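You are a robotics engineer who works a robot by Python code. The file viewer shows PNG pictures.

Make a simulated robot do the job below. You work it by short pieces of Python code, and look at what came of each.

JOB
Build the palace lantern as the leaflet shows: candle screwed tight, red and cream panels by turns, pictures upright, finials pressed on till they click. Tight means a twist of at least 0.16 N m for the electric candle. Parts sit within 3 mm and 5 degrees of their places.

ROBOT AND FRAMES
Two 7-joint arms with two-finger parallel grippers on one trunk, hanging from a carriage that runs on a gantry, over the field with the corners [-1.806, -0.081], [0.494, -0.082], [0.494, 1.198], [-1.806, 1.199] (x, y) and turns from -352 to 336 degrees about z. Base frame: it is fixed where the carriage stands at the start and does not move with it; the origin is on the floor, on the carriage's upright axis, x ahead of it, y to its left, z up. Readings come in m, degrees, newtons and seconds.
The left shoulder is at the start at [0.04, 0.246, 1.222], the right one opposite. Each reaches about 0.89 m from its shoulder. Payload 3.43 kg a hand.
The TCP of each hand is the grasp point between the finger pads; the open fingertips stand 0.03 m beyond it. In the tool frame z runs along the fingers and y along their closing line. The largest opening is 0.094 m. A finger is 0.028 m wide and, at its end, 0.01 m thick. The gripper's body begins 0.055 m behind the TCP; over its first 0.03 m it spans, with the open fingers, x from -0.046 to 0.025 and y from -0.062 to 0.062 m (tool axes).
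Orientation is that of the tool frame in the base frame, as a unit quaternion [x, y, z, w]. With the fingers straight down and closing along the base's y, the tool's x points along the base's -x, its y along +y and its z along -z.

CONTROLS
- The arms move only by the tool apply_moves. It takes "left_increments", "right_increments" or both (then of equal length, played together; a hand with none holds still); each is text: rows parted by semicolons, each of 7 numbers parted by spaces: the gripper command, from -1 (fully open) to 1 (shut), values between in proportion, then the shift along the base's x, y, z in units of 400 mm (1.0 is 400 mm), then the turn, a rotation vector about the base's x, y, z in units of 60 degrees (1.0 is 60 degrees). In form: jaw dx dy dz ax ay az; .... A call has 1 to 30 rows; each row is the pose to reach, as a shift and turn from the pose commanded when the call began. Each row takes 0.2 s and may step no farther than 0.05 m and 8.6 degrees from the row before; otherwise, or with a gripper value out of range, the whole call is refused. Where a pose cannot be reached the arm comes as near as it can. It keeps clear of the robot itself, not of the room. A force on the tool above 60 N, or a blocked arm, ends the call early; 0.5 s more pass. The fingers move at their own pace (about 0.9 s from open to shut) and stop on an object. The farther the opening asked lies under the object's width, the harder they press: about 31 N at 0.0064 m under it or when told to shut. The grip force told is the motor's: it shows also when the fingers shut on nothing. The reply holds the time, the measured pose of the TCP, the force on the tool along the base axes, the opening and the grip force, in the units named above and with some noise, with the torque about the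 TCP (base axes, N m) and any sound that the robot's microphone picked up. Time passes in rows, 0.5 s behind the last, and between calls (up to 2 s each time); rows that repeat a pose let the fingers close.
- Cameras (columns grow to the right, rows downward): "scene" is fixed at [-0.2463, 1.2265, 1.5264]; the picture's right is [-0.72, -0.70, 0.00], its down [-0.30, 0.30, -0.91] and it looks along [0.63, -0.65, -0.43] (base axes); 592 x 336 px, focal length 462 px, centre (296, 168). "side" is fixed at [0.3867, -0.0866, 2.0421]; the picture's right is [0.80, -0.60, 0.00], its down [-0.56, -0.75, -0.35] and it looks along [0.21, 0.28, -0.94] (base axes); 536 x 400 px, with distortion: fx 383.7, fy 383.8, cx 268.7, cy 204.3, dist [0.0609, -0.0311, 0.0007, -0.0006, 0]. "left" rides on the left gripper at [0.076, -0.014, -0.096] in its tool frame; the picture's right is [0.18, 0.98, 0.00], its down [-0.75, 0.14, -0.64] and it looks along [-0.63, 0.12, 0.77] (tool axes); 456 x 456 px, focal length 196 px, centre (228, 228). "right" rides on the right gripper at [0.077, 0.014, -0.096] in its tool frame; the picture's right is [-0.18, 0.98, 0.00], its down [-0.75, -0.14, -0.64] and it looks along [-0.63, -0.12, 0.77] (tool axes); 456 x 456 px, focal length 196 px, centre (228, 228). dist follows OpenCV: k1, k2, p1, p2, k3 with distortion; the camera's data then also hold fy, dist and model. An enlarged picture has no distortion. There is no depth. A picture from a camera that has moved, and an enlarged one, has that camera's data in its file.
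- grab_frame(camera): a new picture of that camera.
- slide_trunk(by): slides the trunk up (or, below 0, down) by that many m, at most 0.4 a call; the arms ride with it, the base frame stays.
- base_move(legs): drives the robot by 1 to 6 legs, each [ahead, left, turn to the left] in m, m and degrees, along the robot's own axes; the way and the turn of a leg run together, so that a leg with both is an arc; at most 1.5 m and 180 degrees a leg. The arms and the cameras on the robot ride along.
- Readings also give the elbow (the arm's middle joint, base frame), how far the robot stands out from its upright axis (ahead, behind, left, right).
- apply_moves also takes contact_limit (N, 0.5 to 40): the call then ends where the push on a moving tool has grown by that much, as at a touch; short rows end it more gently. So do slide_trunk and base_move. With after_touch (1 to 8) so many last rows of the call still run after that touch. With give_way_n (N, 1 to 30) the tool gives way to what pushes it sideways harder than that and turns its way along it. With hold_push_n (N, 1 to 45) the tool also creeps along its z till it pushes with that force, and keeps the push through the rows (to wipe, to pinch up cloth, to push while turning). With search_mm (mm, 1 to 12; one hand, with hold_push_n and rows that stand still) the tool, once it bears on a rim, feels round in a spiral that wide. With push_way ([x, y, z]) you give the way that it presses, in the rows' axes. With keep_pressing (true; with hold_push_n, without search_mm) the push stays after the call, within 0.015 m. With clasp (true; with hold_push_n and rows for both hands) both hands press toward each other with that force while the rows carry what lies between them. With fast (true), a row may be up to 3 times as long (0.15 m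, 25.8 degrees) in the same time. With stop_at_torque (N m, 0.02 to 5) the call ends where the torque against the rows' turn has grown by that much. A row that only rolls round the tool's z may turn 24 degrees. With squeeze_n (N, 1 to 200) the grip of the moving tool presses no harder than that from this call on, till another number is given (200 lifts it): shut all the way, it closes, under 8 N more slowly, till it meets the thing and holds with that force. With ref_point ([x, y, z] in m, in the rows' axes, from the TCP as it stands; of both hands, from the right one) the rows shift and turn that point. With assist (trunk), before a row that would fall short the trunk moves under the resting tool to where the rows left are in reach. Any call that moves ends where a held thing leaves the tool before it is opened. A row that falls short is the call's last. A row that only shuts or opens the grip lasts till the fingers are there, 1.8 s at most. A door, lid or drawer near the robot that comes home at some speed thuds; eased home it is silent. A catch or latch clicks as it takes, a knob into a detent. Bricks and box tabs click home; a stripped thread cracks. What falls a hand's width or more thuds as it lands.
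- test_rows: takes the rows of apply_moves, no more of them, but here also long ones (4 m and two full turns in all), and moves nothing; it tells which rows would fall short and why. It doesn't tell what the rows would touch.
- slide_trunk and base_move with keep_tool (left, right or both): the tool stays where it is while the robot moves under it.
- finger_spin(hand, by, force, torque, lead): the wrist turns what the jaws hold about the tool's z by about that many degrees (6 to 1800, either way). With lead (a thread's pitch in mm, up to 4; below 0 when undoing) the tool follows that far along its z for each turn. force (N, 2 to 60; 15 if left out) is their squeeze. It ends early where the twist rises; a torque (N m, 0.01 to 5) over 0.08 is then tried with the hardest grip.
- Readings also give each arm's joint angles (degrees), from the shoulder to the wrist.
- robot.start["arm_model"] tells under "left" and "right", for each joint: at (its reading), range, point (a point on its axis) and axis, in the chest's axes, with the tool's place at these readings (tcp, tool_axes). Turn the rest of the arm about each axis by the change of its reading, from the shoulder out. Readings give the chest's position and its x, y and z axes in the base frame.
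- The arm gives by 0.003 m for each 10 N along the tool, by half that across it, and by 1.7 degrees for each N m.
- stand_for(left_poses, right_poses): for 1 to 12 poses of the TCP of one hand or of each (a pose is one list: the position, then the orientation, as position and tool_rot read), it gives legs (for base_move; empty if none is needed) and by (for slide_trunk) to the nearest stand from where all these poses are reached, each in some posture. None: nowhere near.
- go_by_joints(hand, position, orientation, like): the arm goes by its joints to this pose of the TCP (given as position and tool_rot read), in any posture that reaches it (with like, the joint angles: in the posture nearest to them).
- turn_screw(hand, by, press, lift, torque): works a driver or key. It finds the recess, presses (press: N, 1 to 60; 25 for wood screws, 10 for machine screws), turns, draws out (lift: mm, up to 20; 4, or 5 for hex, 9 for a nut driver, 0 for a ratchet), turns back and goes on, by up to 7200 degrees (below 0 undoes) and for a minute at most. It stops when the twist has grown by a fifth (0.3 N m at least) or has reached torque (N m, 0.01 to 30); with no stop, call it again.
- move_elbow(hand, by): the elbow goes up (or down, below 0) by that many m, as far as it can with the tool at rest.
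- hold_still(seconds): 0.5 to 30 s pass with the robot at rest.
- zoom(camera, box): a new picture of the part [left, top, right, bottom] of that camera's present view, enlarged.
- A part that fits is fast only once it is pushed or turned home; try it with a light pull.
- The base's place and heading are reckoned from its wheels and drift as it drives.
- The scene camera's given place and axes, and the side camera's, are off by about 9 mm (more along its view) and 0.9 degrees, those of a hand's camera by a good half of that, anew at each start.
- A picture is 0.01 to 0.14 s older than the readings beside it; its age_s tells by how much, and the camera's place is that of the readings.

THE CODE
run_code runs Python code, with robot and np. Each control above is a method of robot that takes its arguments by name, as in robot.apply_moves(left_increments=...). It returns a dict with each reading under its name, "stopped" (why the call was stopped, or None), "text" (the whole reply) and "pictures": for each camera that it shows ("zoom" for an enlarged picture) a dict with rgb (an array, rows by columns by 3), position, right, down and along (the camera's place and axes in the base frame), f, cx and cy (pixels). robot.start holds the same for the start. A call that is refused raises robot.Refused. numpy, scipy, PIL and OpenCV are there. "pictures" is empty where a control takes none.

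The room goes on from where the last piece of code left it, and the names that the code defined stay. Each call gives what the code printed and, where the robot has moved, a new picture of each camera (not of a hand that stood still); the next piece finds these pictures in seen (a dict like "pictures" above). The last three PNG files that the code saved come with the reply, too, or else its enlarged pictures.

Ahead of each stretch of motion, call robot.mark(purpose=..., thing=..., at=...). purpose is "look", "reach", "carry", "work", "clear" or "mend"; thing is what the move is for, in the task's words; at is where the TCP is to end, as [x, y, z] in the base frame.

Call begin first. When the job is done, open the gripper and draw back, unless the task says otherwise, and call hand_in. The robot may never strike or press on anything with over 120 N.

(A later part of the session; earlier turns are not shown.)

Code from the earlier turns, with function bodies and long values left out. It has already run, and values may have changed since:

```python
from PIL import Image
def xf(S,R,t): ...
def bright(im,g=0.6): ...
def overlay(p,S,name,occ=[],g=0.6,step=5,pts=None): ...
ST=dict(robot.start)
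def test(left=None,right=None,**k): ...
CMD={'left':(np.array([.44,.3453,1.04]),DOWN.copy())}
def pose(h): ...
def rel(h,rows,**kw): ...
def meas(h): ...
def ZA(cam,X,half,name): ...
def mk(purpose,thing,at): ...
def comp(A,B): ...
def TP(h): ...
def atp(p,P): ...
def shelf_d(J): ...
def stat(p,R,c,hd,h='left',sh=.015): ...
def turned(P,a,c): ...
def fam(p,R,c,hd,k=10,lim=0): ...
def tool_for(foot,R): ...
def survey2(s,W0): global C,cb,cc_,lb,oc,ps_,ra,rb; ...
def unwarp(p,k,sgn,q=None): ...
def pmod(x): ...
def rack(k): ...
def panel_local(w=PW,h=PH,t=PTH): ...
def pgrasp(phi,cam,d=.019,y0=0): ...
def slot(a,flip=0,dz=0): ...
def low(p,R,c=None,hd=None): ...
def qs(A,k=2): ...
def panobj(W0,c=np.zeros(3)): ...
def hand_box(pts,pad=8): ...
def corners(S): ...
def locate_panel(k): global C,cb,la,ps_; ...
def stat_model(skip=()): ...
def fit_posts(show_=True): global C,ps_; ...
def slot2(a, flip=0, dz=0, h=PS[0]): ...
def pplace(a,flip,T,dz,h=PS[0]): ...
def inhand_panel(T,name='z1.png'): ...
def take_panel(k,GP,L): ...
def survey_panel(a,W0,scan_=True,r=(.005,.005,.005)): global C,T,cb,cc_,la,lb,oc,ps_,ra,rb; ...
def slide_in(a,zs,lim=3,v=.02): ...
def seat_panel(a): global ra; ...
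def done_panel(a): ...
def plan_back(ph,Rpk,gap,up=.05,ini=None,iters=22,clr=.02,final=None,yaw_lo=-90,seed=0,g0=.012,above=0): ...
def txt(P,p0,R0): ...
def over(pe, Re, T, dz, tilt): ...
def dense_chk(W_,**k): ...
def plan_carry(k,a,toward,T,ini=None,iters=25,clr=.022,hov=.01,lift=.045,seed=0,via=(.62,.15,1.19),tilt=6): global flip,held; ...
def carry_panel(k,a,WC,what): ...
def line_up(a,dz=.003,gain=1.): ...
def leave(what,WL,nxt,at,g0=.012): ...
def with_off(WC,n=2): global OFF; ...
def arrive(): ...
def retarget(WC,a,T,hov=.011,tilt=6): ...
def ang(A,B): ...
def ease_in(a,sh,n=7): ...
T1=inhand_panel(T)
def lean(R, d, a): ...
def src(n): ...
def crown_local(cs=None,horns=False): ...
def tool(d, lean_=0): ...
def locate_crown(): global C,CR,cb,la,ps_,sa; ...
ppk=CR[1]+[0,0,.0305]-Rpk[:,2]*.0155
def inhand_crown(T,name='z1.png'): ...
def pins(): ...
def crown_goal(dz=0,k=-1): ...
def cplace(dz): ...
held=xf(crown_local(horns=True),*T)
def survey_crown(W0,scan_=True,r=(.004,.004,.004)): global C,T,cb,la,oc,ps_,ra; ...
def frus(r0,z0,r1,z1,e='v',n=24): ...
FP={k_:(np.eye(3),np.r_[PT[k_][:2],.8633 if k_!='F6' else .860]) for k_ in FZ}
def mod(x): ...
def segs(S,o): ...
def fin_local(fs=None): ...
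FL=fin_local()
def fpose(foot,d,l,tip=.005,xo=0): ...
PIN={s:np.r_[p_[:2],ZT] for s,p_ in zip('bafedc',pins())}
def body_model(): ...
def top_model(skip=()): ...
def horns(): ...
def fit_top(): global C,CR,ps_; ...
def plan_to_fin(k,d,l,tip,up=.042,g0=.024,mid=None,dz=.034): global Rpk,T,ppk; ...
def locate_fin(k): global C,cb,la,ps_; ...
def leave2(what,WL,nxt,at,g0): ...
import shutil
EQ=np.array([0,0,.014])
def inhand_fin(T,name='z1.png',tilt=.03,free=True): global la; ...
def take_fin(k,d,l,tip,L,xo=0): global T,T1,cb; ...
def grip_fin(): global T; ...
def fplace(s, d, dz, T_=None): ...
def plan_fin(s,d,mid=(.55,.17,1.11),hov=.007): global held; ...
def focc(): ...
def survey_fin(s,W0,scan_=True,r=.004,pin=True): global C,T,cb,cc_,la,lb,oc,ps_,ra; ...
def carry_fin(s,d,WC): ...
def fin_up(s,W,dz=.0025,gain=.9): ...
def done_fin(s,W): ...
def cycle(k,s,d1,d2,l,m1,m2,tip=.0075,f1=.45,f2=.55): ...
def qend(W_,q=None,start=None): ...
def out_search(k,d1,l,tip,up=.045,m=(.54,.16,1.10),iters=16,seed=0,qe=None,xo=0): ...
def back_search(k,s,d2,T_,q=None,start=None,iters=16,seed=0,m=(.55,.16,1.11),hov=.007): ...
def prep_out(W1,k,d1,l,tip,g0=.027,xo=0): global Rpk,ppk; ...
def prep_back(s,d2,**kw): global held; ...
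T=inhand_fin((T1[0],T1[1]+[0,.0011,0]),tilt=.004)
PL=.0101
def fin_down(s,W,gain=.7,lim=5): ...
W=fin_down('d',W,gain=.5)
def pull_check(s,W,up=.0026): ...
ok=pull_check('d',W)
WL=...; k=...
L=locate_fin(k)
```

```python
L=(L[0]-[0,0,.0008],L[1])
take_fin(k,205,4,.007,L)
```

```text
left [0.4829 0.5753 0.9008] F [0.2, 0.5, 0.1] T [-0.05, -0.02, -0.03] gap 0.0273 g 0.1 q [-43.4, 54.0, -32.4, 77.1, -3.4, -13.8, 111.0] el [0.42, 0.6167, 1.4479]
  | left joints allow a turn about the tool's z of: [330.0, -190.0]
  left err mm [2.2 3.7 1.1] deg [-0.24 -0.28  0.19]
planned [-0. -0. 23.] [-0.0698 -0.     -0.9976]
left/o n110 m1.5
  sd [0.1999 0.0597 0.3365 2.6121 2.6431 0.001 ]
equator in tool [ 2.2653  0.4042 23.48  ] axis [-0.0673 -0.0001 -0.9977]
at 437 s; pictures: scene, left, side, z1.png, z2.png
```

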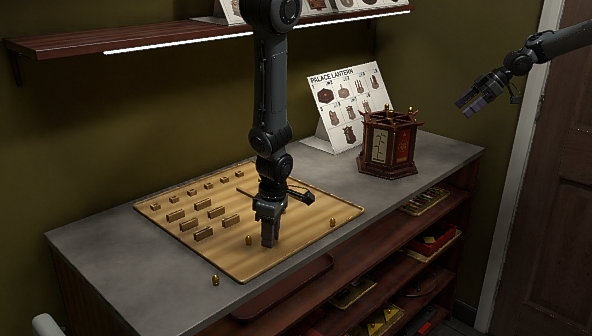

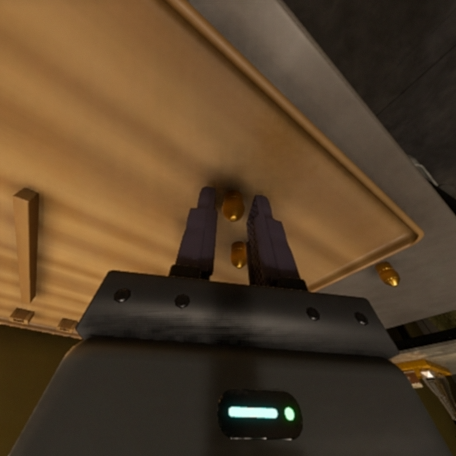

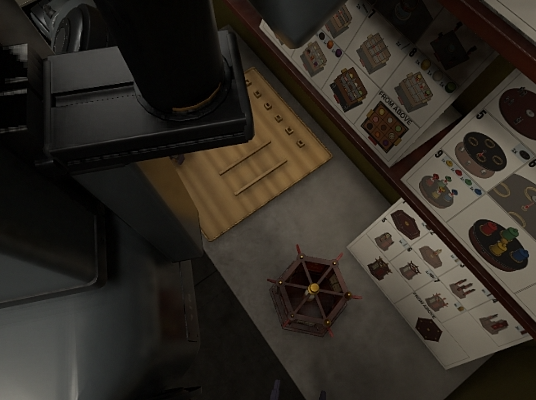

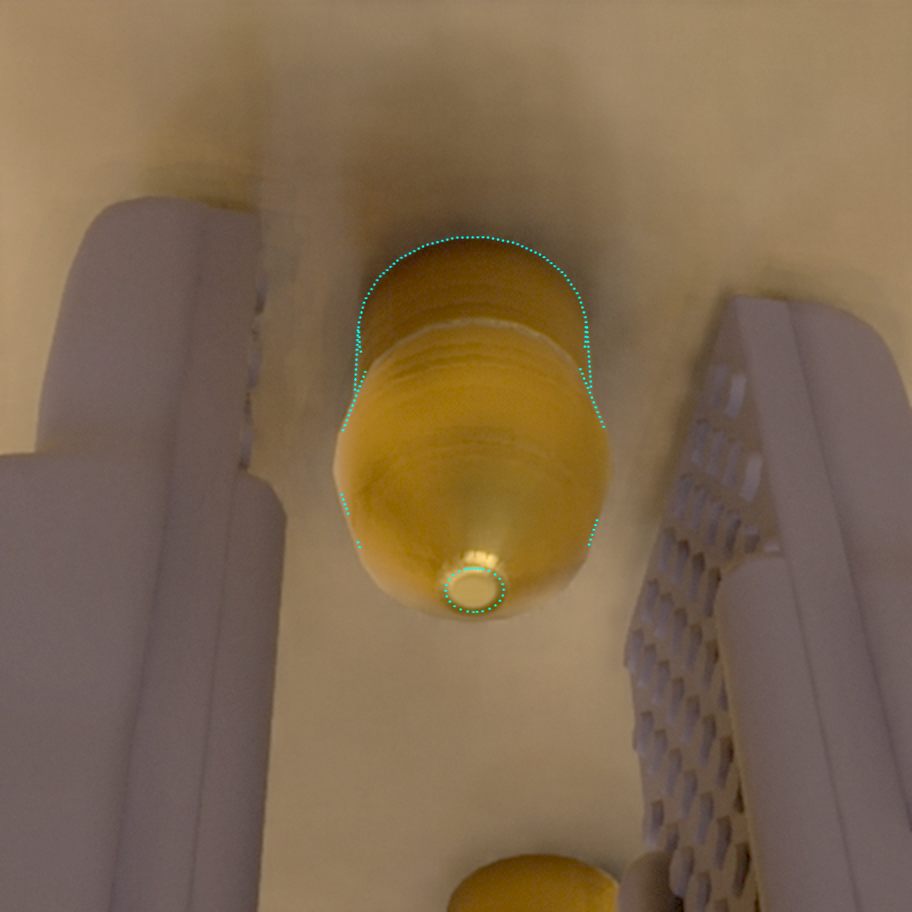

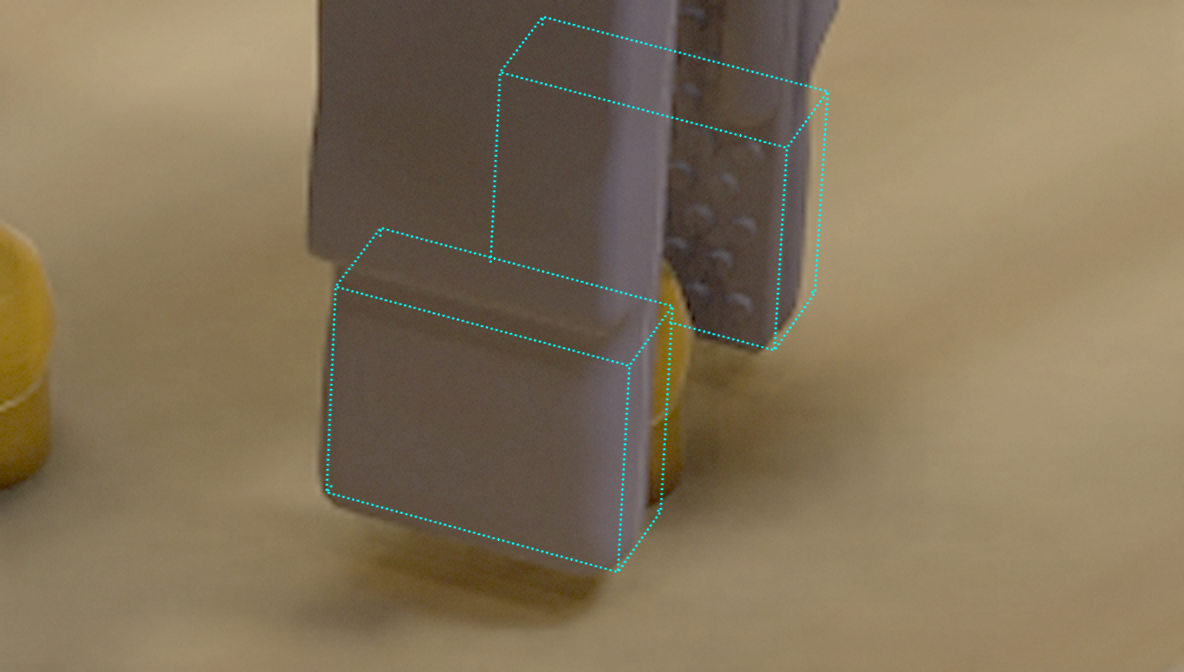

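```python
def grip_fin():
    global T
    e=T1[1]+T1[0]@EQ;dy=e[1]-.0003;R=pose('left')[1];d=R[:,1]*dy if abs(dy)>.0005 else np.zeros(3);print('shift',d*1000)
    r=rel('left',([(None,d)] if d.any() else[])+[(1,d)],squeeze_n=34);assert .012<ST['left_finger_gap']<.019,ST['left_finger_gap']
    T=inhand_fin((T1[0],T1[1]-[0,dy,0]),tilt=.004)
    cb=ZA('scene',FP[k][1]+[0,0,.015],12,'z2.png');overlay(cb,xf(FL,*FP[k]),'z2.png',g=.45)
grip_fin();WC=prep_back('b',193,iters=20)
```

```text
shift [0. 0. 0.]
left [0.4829 0.5752 0.9009] F [0.5, -0.1, 0.3] T [0.01, -0.02, 0.02] gap 0.0154 g 30.9 q [-43.4, 54.0, -32.4, 77.2, -3.4, -13.8, 111.0] el [0.42, 0.6167, 1.4479]
  | left joints allow a turn about the tool's z of: [330.0, -190.0]
left/o n103 m1.2
  sd [0.2088 0.0647 0.3367 3.0865 3.1164 0.001 ]
equator in tool [ 1.9039  0.3996 24.0082] axis [-0.0646  0.0005 -0.9979]
cost 32.0 rows 18 len 0.72 clear 18 arm 62 margin 11 err 0.006 [  3.   2. -38.  95.   0. -94.  76.]
    [0.493 0.415 0.991] [ 0.12  0.41 -0.9 ] [-0.89 -0.36 -0.28]
    [0.529 0.189 1.12 ] [ 0.    0.2  -0.98] [-0.97 -0.24 -0.05]
left n 63 ik err 0.0002 min margin 11 q end [  3.   2. -37.  95.  -0. -94.  76.] el [0.46 0.3  1.28]
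   clear: held-tray 3.2@0, held-table 6.5@0, held-Sb 8.8@62, fing-tray 10.4@0, fing-table 13.7@0, held-crown 16.0@62, fing-Sb 16.1@62, fing-crown 23.4@62
[[ -50   59  -30   91   -1  -25  114]
 [ -43   54  -35  106    4  -59  108]
 [ -32   49  -44  115   10  -80  100]
 [ -31   40  -37  123    4  -90   90]
 [ -25   27  -35  126    2 -102   81]
 [ -13   16  -36  118    0 -104   77]
 [  -2    7  -37  106    0 -101   76]
 [   3    2  -37   95    0  -94   76]]
left n 1 ik err 0.0000 min margin 23 q end [  3.   2. -38.  92.  -0. -92.  76.] el [0.46 0.3  1.28]
   clear: held-Sb -0.6@0, held-crown 1.0@0, fing-Sb 4.3@0, fing-crown 8.2@0
21 rows: every row is in reach
at 437 s; pictures: scene, left, side, z1.png, z2.png
```

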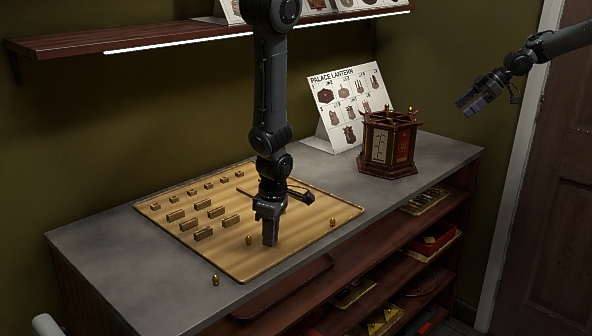

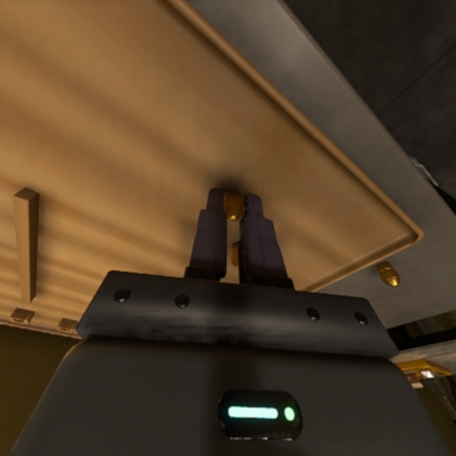

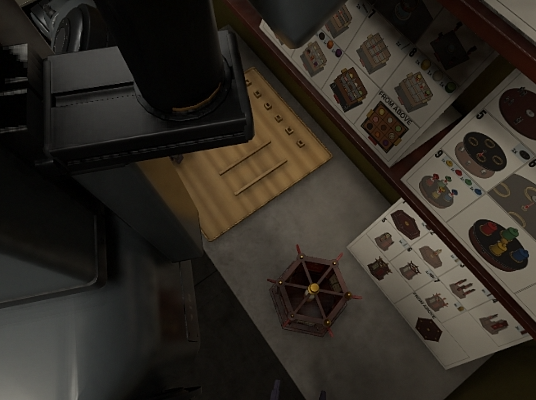

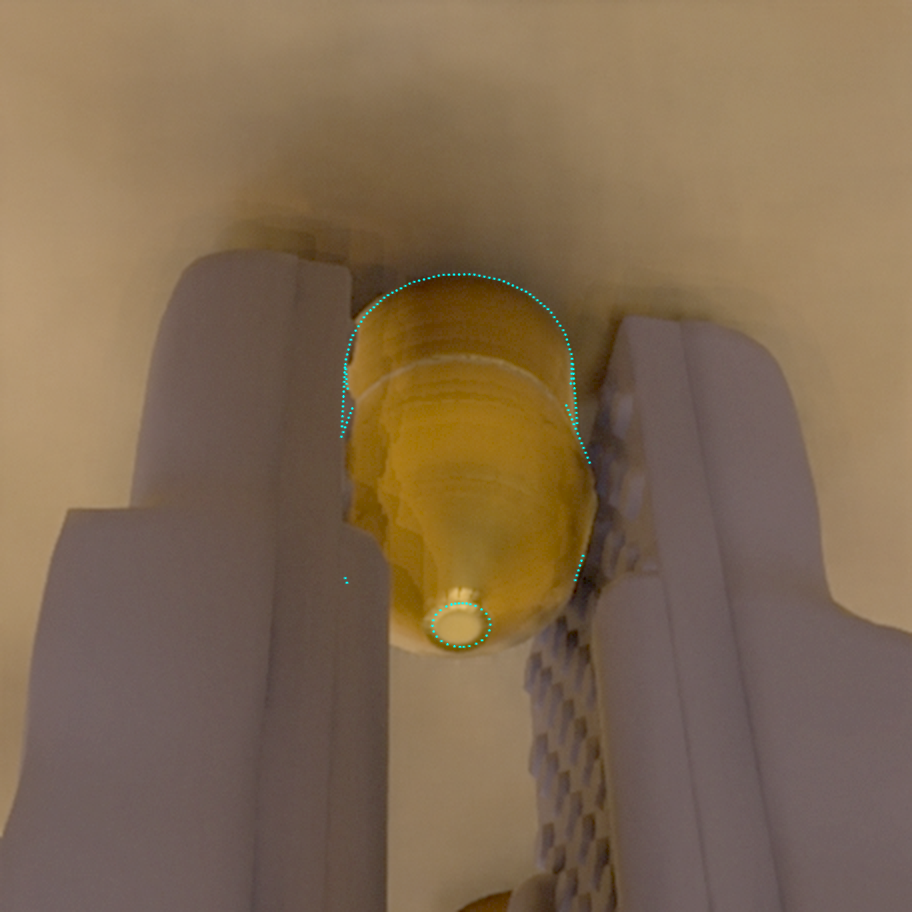

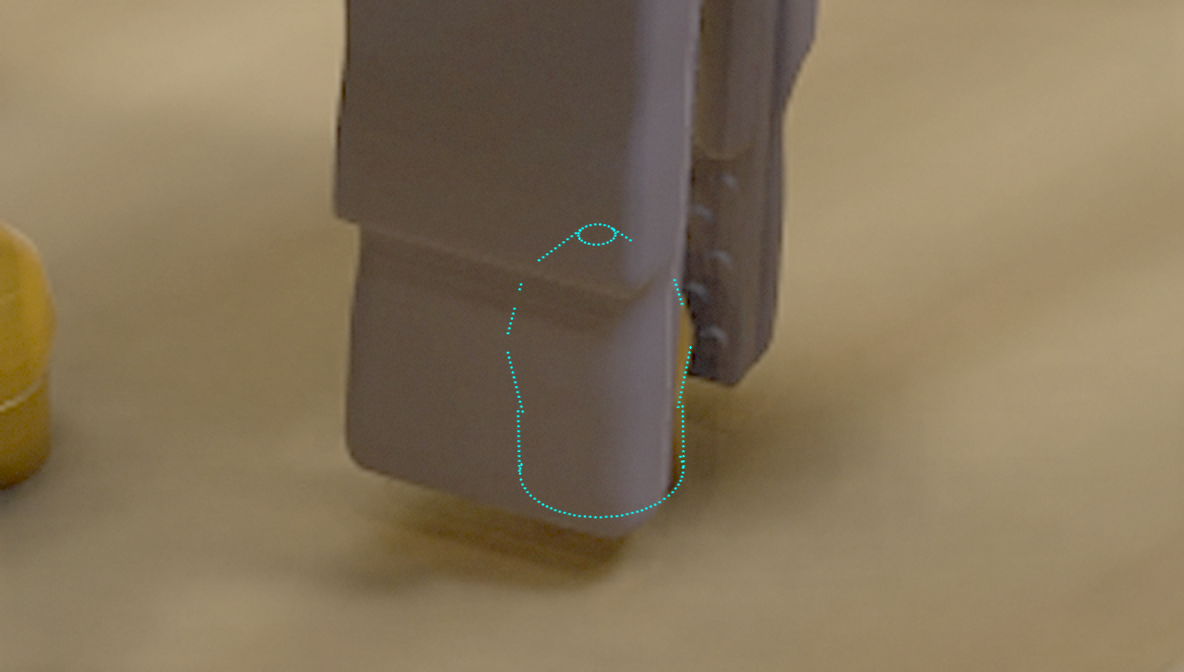

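```python
cands=[back_search(k,'b',193,T,iters=22,seed=sd) for sd in (1,2,3)]
for c_ in cands:qend(c_)
```

```text
cost 31.1 rows 18 len 0.70 clear 19 arm 62 margin 16 err 0.006 [  3.   2. -38.  95.   0. -94.  76.]
    [0.524 0.38  0.999] [ 0.18  0.19 -0.97] [-0.96 -0.19 -0.22]
    [0.608 0.083 1.123] [ 0.2   0.04 -0.98] [-0.98 -0.01 -0.2 ]
cost 31.4 rows 18 len 0.71 clear 19 arm 62 margin 15 err 0.006 [  3.   2. -38.  95.   0. -94.  76.]
    [0.507 0.448 0.976] [ 0.21  0.16 -0.96] [-0.97 -0.08 -0.23]
    [0.578 0.132 1.123] [ 0.13  0.11 -0.99] [-0.93 -0.33 -0.16]
cost 31.3 rows 18 len 0.71 clear 18 arm 62 margin 13 err 0.006 [  3.   2. -38.  95.   0. -94.  76.]
    [0.493 0.477 0.975] [ 0.06  0.09 -0.99] [-0.99 -0.13 -0.07]
    [0.579 0.135 1.122] [ 0.28  0.19 -0.94] [-0.91 -0.24 -0.32]
   margin 16 q1min -50 q2min 2 q4max 121 q6min -99 end [  3.   2. -37.  95.  -0. -94.  76.] rows 20
   margin 15 q1min -49 q2min 2 q4max 124 q6min -100 end [  3.   2. -37.  95.  -0. -94.  76.] rows 20
   margin 13 q1min -49 q2min 2 q4max 124 q6min -102 end [  3.   2. -37.  95.  -0. -94.  76.] rows 20
at 437 s; pictures: none, as the robot has not moved
```

```python
WC=cands[1];A=dense_chk(WC,held=held,lim=.025,skip=(k,));test(left=WC+[fplace('b',193,0)],w=7.5)
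BL=np.array([.001,0,.0005])
r=carry_fin('b',193,WC)
W=survey_fin('b',arrive())
```

```text
left n 60 ik err 0.0001 min margin 15 q end [  3.   2. -38.  95.   0. -94.  76.] el [0.46 0.3  1.28]
   clear: held-tray 3.3@0, held-table 6.6@0, held-Sb 8.8@59, fing-tray 10.6@0, fing-table 13.9@0, held-crown 16.0@59, fing-Sb 16.1@59, fing-crown 23.4@59
21 rows: every row is in reach
OFF [-3.1573 -3.5935 -1.6673]
left [ 0.6367 -0.0206  1.0922] F [-1.2, -0.5, -0.2] T [0.02, -0.02, 0.0] gap 0.0154 g 30.7 q [2.6, 2.8, -38.5, 94.6, 1.7, -93.7, 75.5] el [0.4631, 0.3008, 1.2802]
  | left joints allow a turn about the tool's z of: [310.0, -160.0]
  left err mm [-0.3  3.5  1.2] deg [-0.32 -0.26  0.43]
left scan [-2.  -0.5 -0. ]
scene/o n53 m0.9 scene/s n619 m1.4 scene/o n36 m0.7 scene/s n1772 m0.8 right/o n80 m1.0 right/s n1733 m1.1 left/o n99 m1.3 left/s n468 m1.5 left/o n44 m1.2 left/s n1715 m0.9
  sd [0.088  0.0642 0.0939 4.6056 4.9007 0.1043 0.0918]
pin moved [ 0.01 -0.1 ] foot vs pin (x,y) mm [-2.32 -0.21] over crown 17.35 over tip 7.25 tilt [0.61 0.01]
left true-reading [1.2413 0.184  0.3793] [ 0.0242  0.0558 -0.0007]
equator in tool [ 1.95  0.14 23.69] [-0.077 -0.008 -0.997]
at 442 s; pictures: scene, left, side, z1.png, z2.png, z3.png
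```

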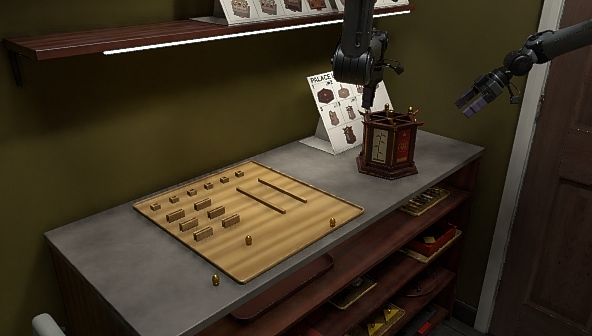

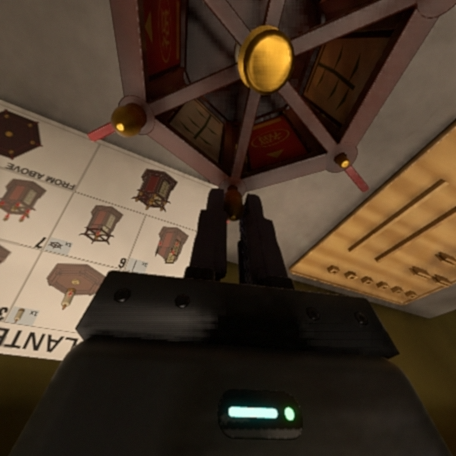

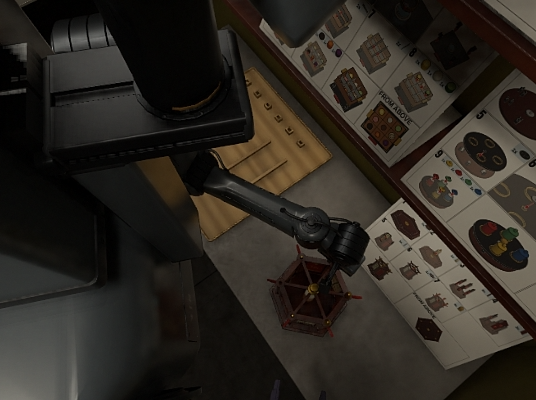

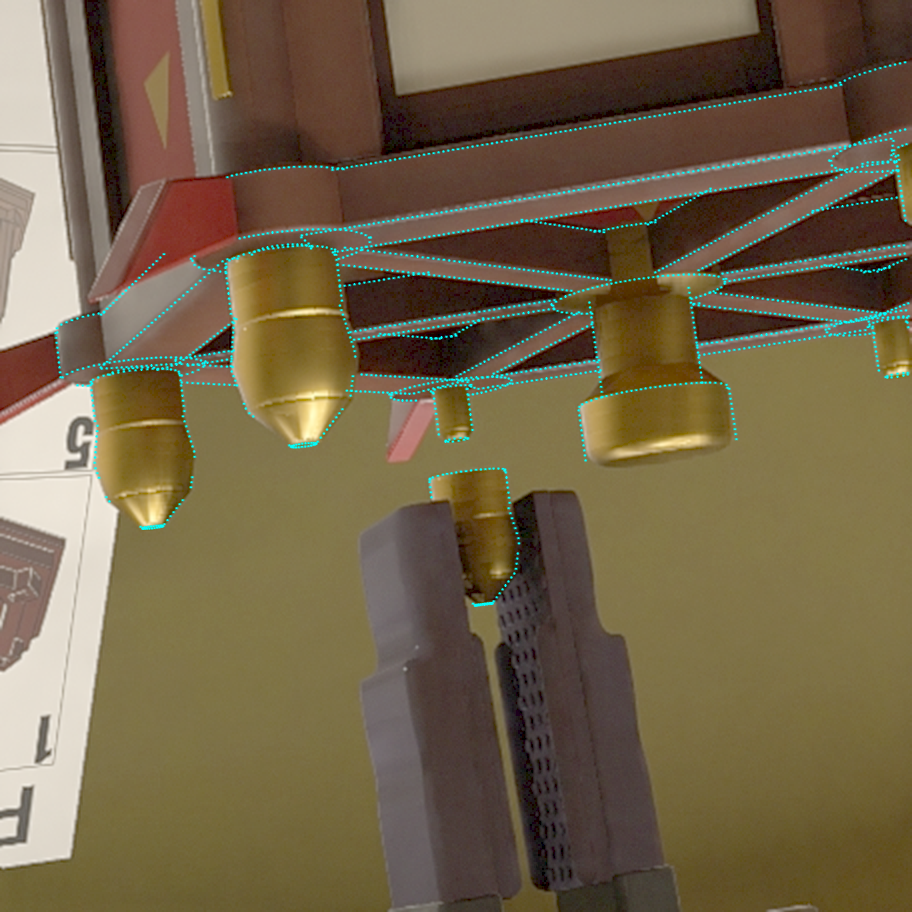

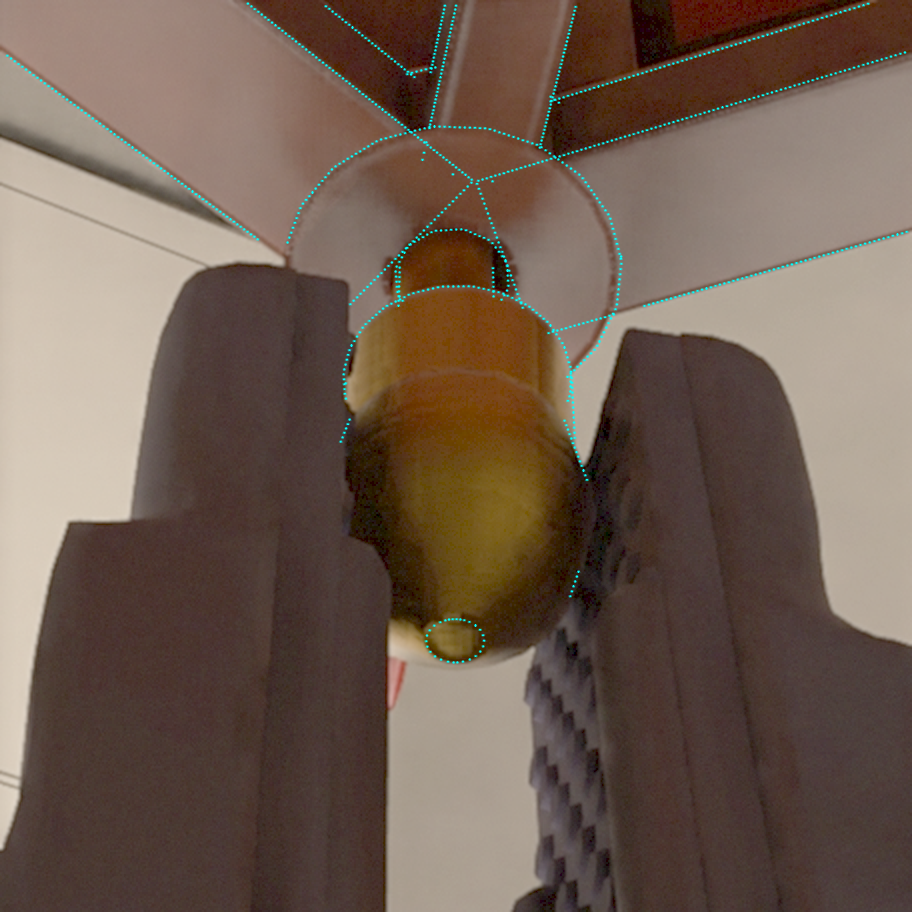

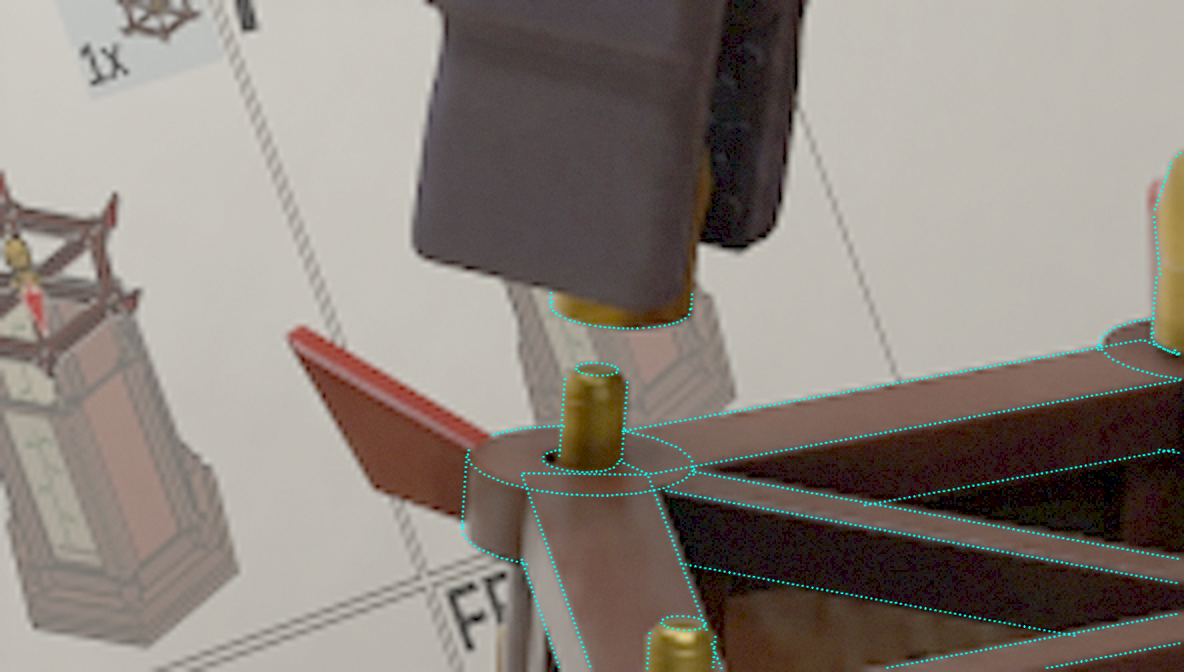

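```python
W=fin_up('b',W,.0025,.9)
```

```text
left [ 0.6379 -0.0209  1.0875] F [-1.1, -0.3, 0.3] T [-0.01, 0.01, -0.02] gap 0.0154 g 30.9 q [2.8, 2.6, -38.4, 93.4, 1.7, -92.8, 75.4] el [0.4601, 0.2997, 1.2824]
  | left joints allow a turn about the tool's z of: [310.0, -160.0]
left scan [-1.   -1.5   0.25]
scene/o n48 m0.9 scene/s n613 m1.4 scene/o n33 m0.8 scene/s n1776 m0.8 right/o n82 m0.9 right/s n1727 m1.1 left/o n84 m1.2 left/s n432 m1.3 left/o n38 m1.1 left/s n1696 m0.9
  sd [0.087  0.069  0.1003 4.9252 4.6848 0.1187 0.1328]
pin moved [-0.03 -0.02] foot vs pin (x,y) mm [-1.02 -1.73] over crown 12.18 over tip 2.08 tilt [0.65 0.62]
left true-reading [ 1.291  -0.9716 -0.0775] [ 0.0654 -0.0163  0.0027]
equator in tool [ 1.93  0.18 23.71] [-0.082  0.003 -0.997]
at 443 s; pictures: scene, left, side, z1.png, z2.png, z3.png
```

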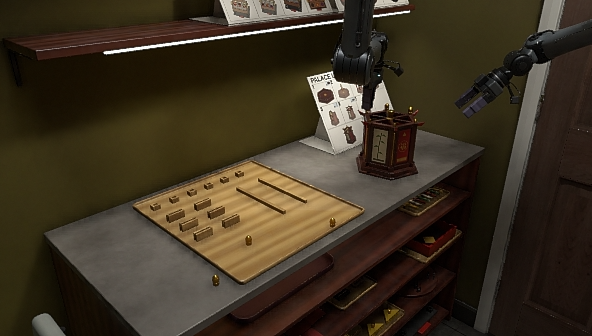

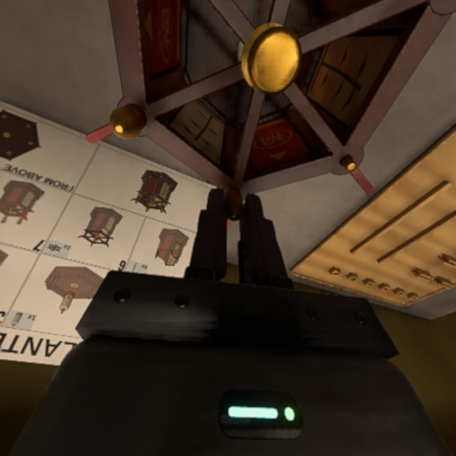

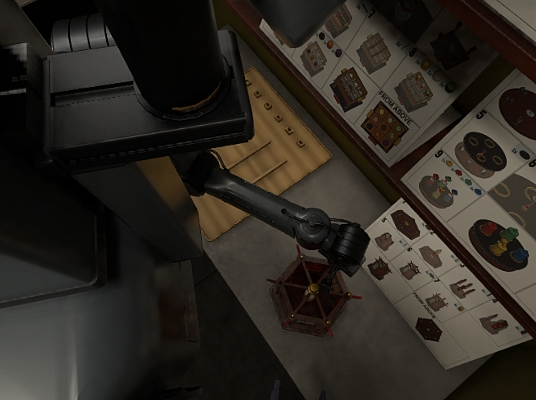

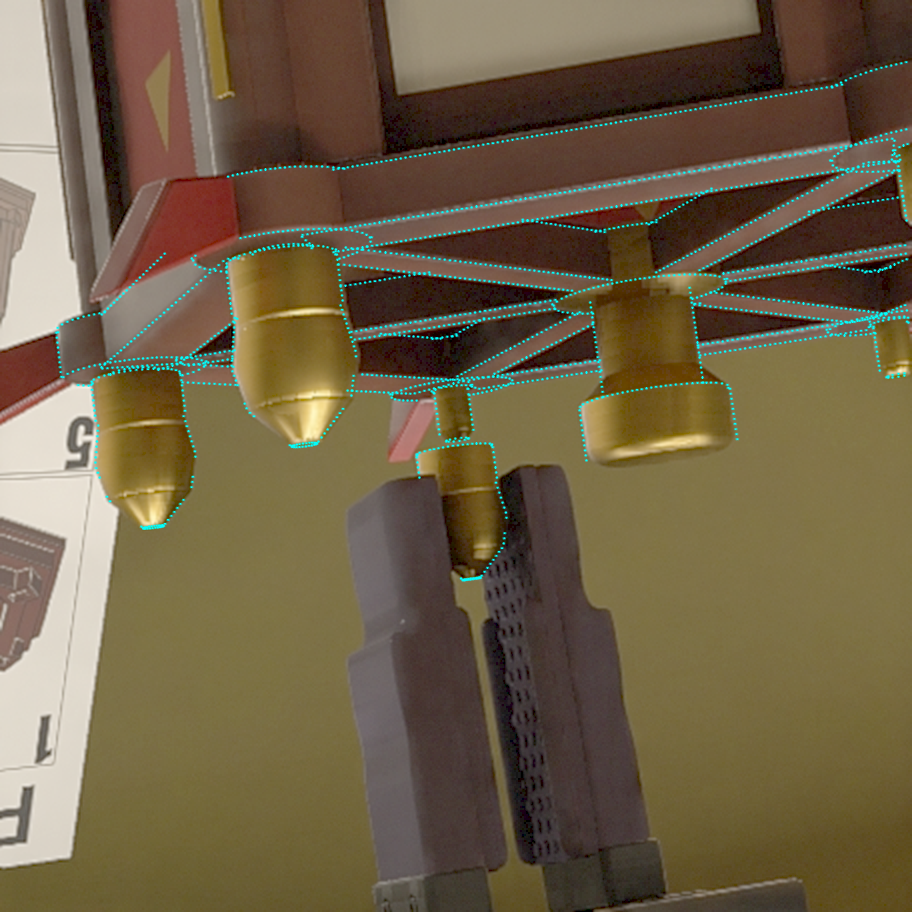

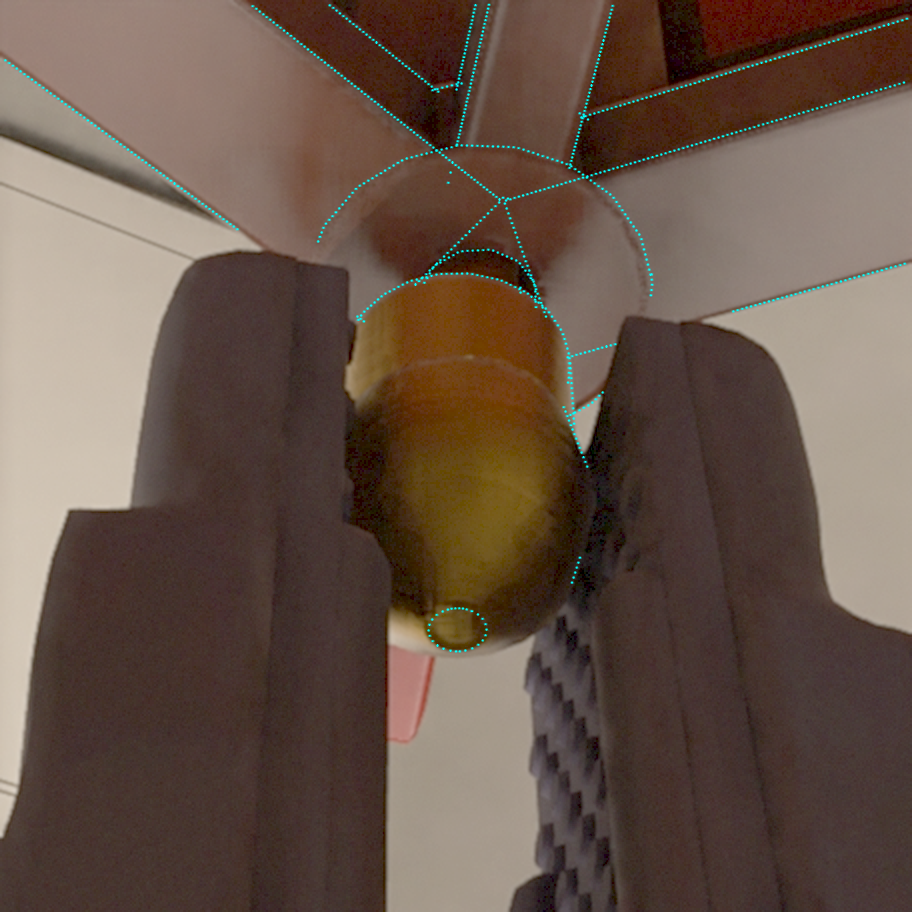

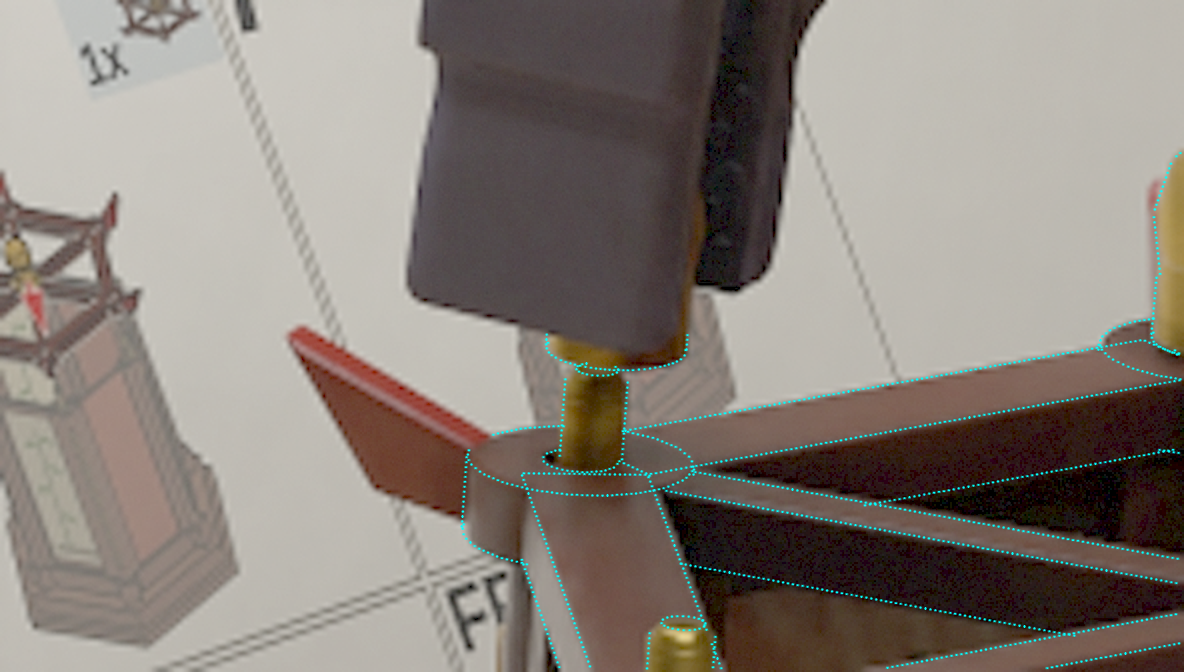

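```python
W=fin_up('b',W,.0022,.9)
```

```text
left [ 0.6405 -0.0204  1.0868] F [-0.8, -0.4, -0.4] T [-0.01, 0.0, 0.0] gap 0.0154 g 31.1 q [2.8, 2.7, -38.1, 93.5, 1.6, -92.8, 75.2] el [0.4601, 0.2997, 1.2824]
  | left joints allow a turn about the tool's z of: [310.0, -160.0]
left scan [ 0.5  -0.    0.25]
scene/o n50 m1.0 scene/s n613 m1.3 scene/o n33 m0.8 scene/s n1773 m0.8 right/o n81 m0.9 right/s n1733 m1.1 left/o n89 m1.0 left/s n440 m1.4 left/o n40 m1.2 left/s n1685 m0.9
  sd [0.084  0.0633 0.0919 4.5201 4.9051 0.1066 0.0972]
pin moved [0.02 0.04] foot vs pin (x,y) mm [ 0.64 -0.24] over crown 12.27 over tip 2.17 tilt [0.71 0.55]
left true-reading [ 0.3646 -0.0001  0.736 ] [ 0.0789 -0.0056  0.1258]
equator in tool [ 1.91  0.21 23.74] [-0.082  0.002 -0.997]
at 443 s; pictures: scene, side, z1.png, z2.png, z3.png
```

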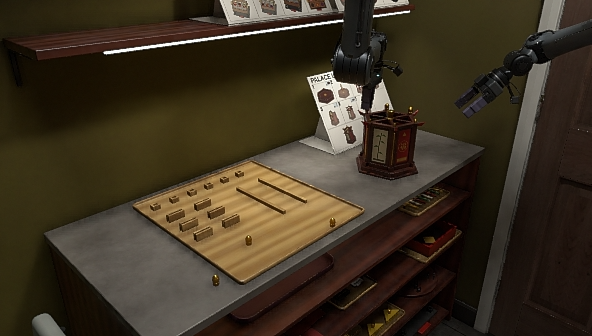

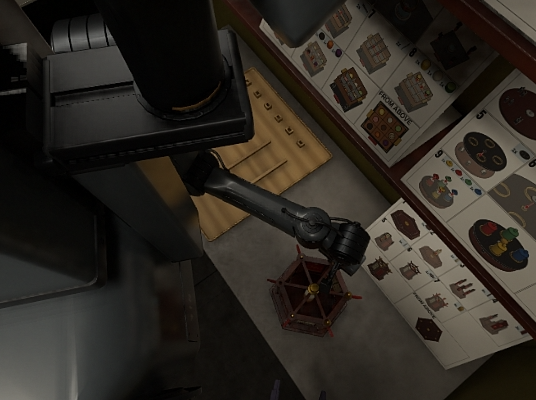

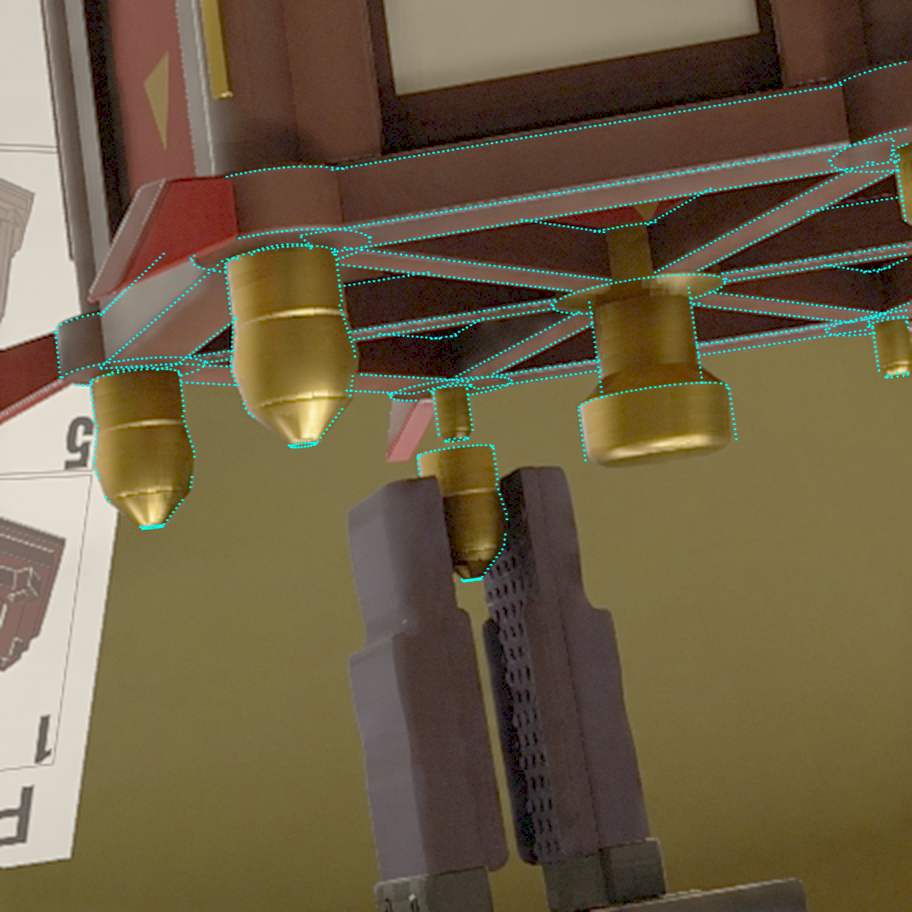

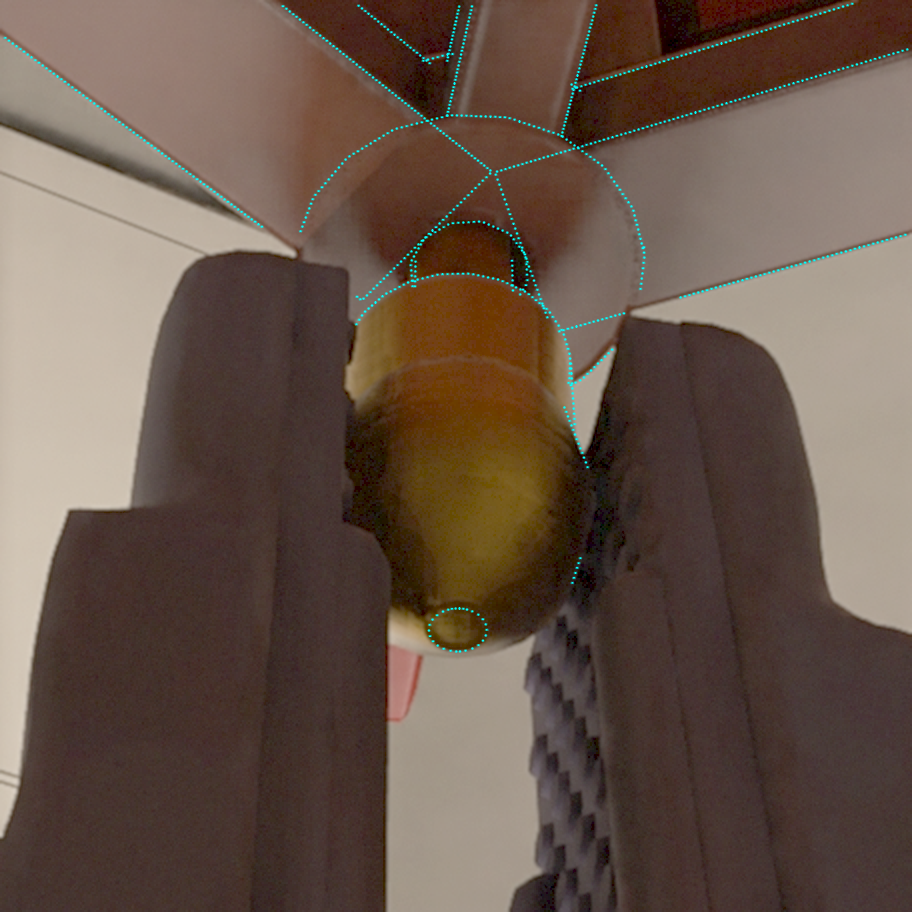

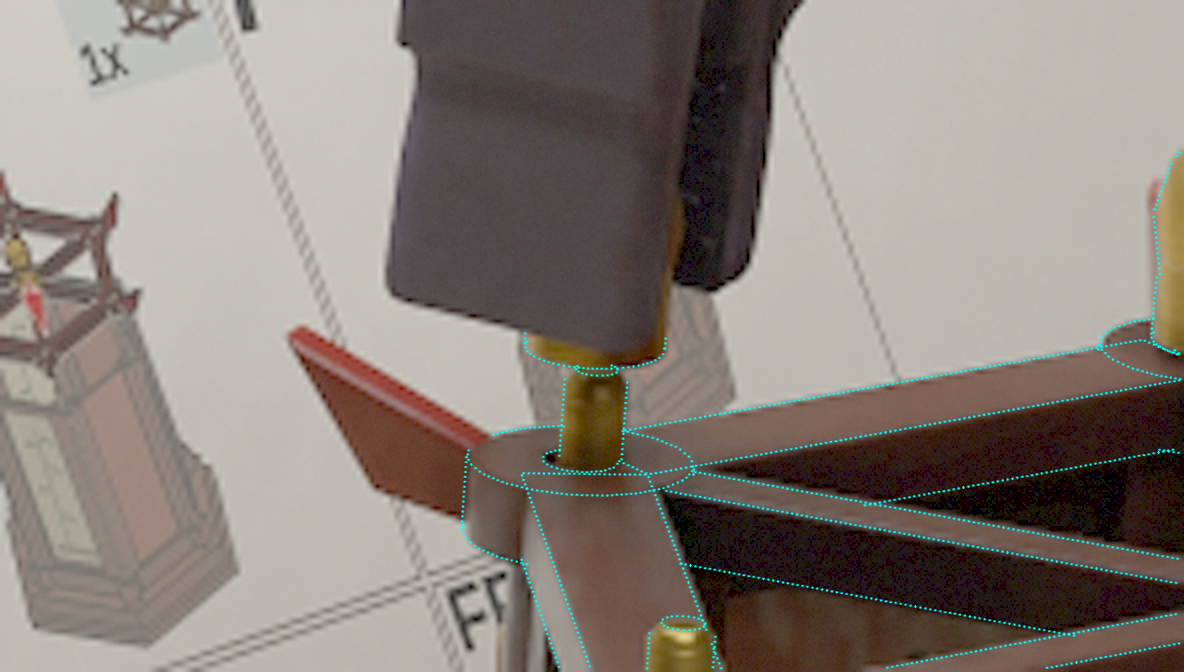

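```python
W=fin_down('b',W,gain=.5)
```

```text
STOPPED stopped in row 10 (left hand): the force on the tool changed by as much as was asked; the commanded pose now lies on the row's line, as far along as the tool got
left [ 0.6402 -0.0203  1.0766] F [0.4, -0.2, 1.5] T [0.06, -0.01, -0.03] gap 0.0154 g 30.8 q [2.9, 2.5, -38.1, 91.5, 1.7, -91.2, 75.0] el [0.4605, 0.2999, 1.2786]
  | left joints allow a turn about the tool's z of: [320.0, -170.0]
  | heard: snap
  | stopped in row 10 (left hand): the force on the tool changed by as much as was asked; the commanded pose now lies on the row's line, as far along as the tool got
moved [ -0.3   0.1 -10.2] of 12.265798303654929
left scan [ 0.5 -0.  -1. ]
scene/o n24 m1.6 scene/s n607 m1.3 scene/o n15 m1.3 scene/s n1770 m0.9 right/o n57 m0.6 right/s n1725 m1.2 left/o n85 m1.0 left/s n430 m1.1 left/o n38 m0.8 left/s n1669 m1.1
  sd [0.0935 0.0662 0.1108 4.5958 4.9792 0.3    0.3   ]
pin moved [0. 0.] foot vs pin (x,y) mm [0.58 0.05] over crown 1.10 over tip -9.00 tilt [0.75 0.45]
left true-reading [ 0.581   0.1541 -0.2929] [-0.0811 -0.1247  0.143 ]
equator in tool [ 1.91  0.25 23.67] [-0.084 -0.001 -0.996]
at 446 s; pictures: scene, left, side, z1.png, z2.png, z3.png
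```

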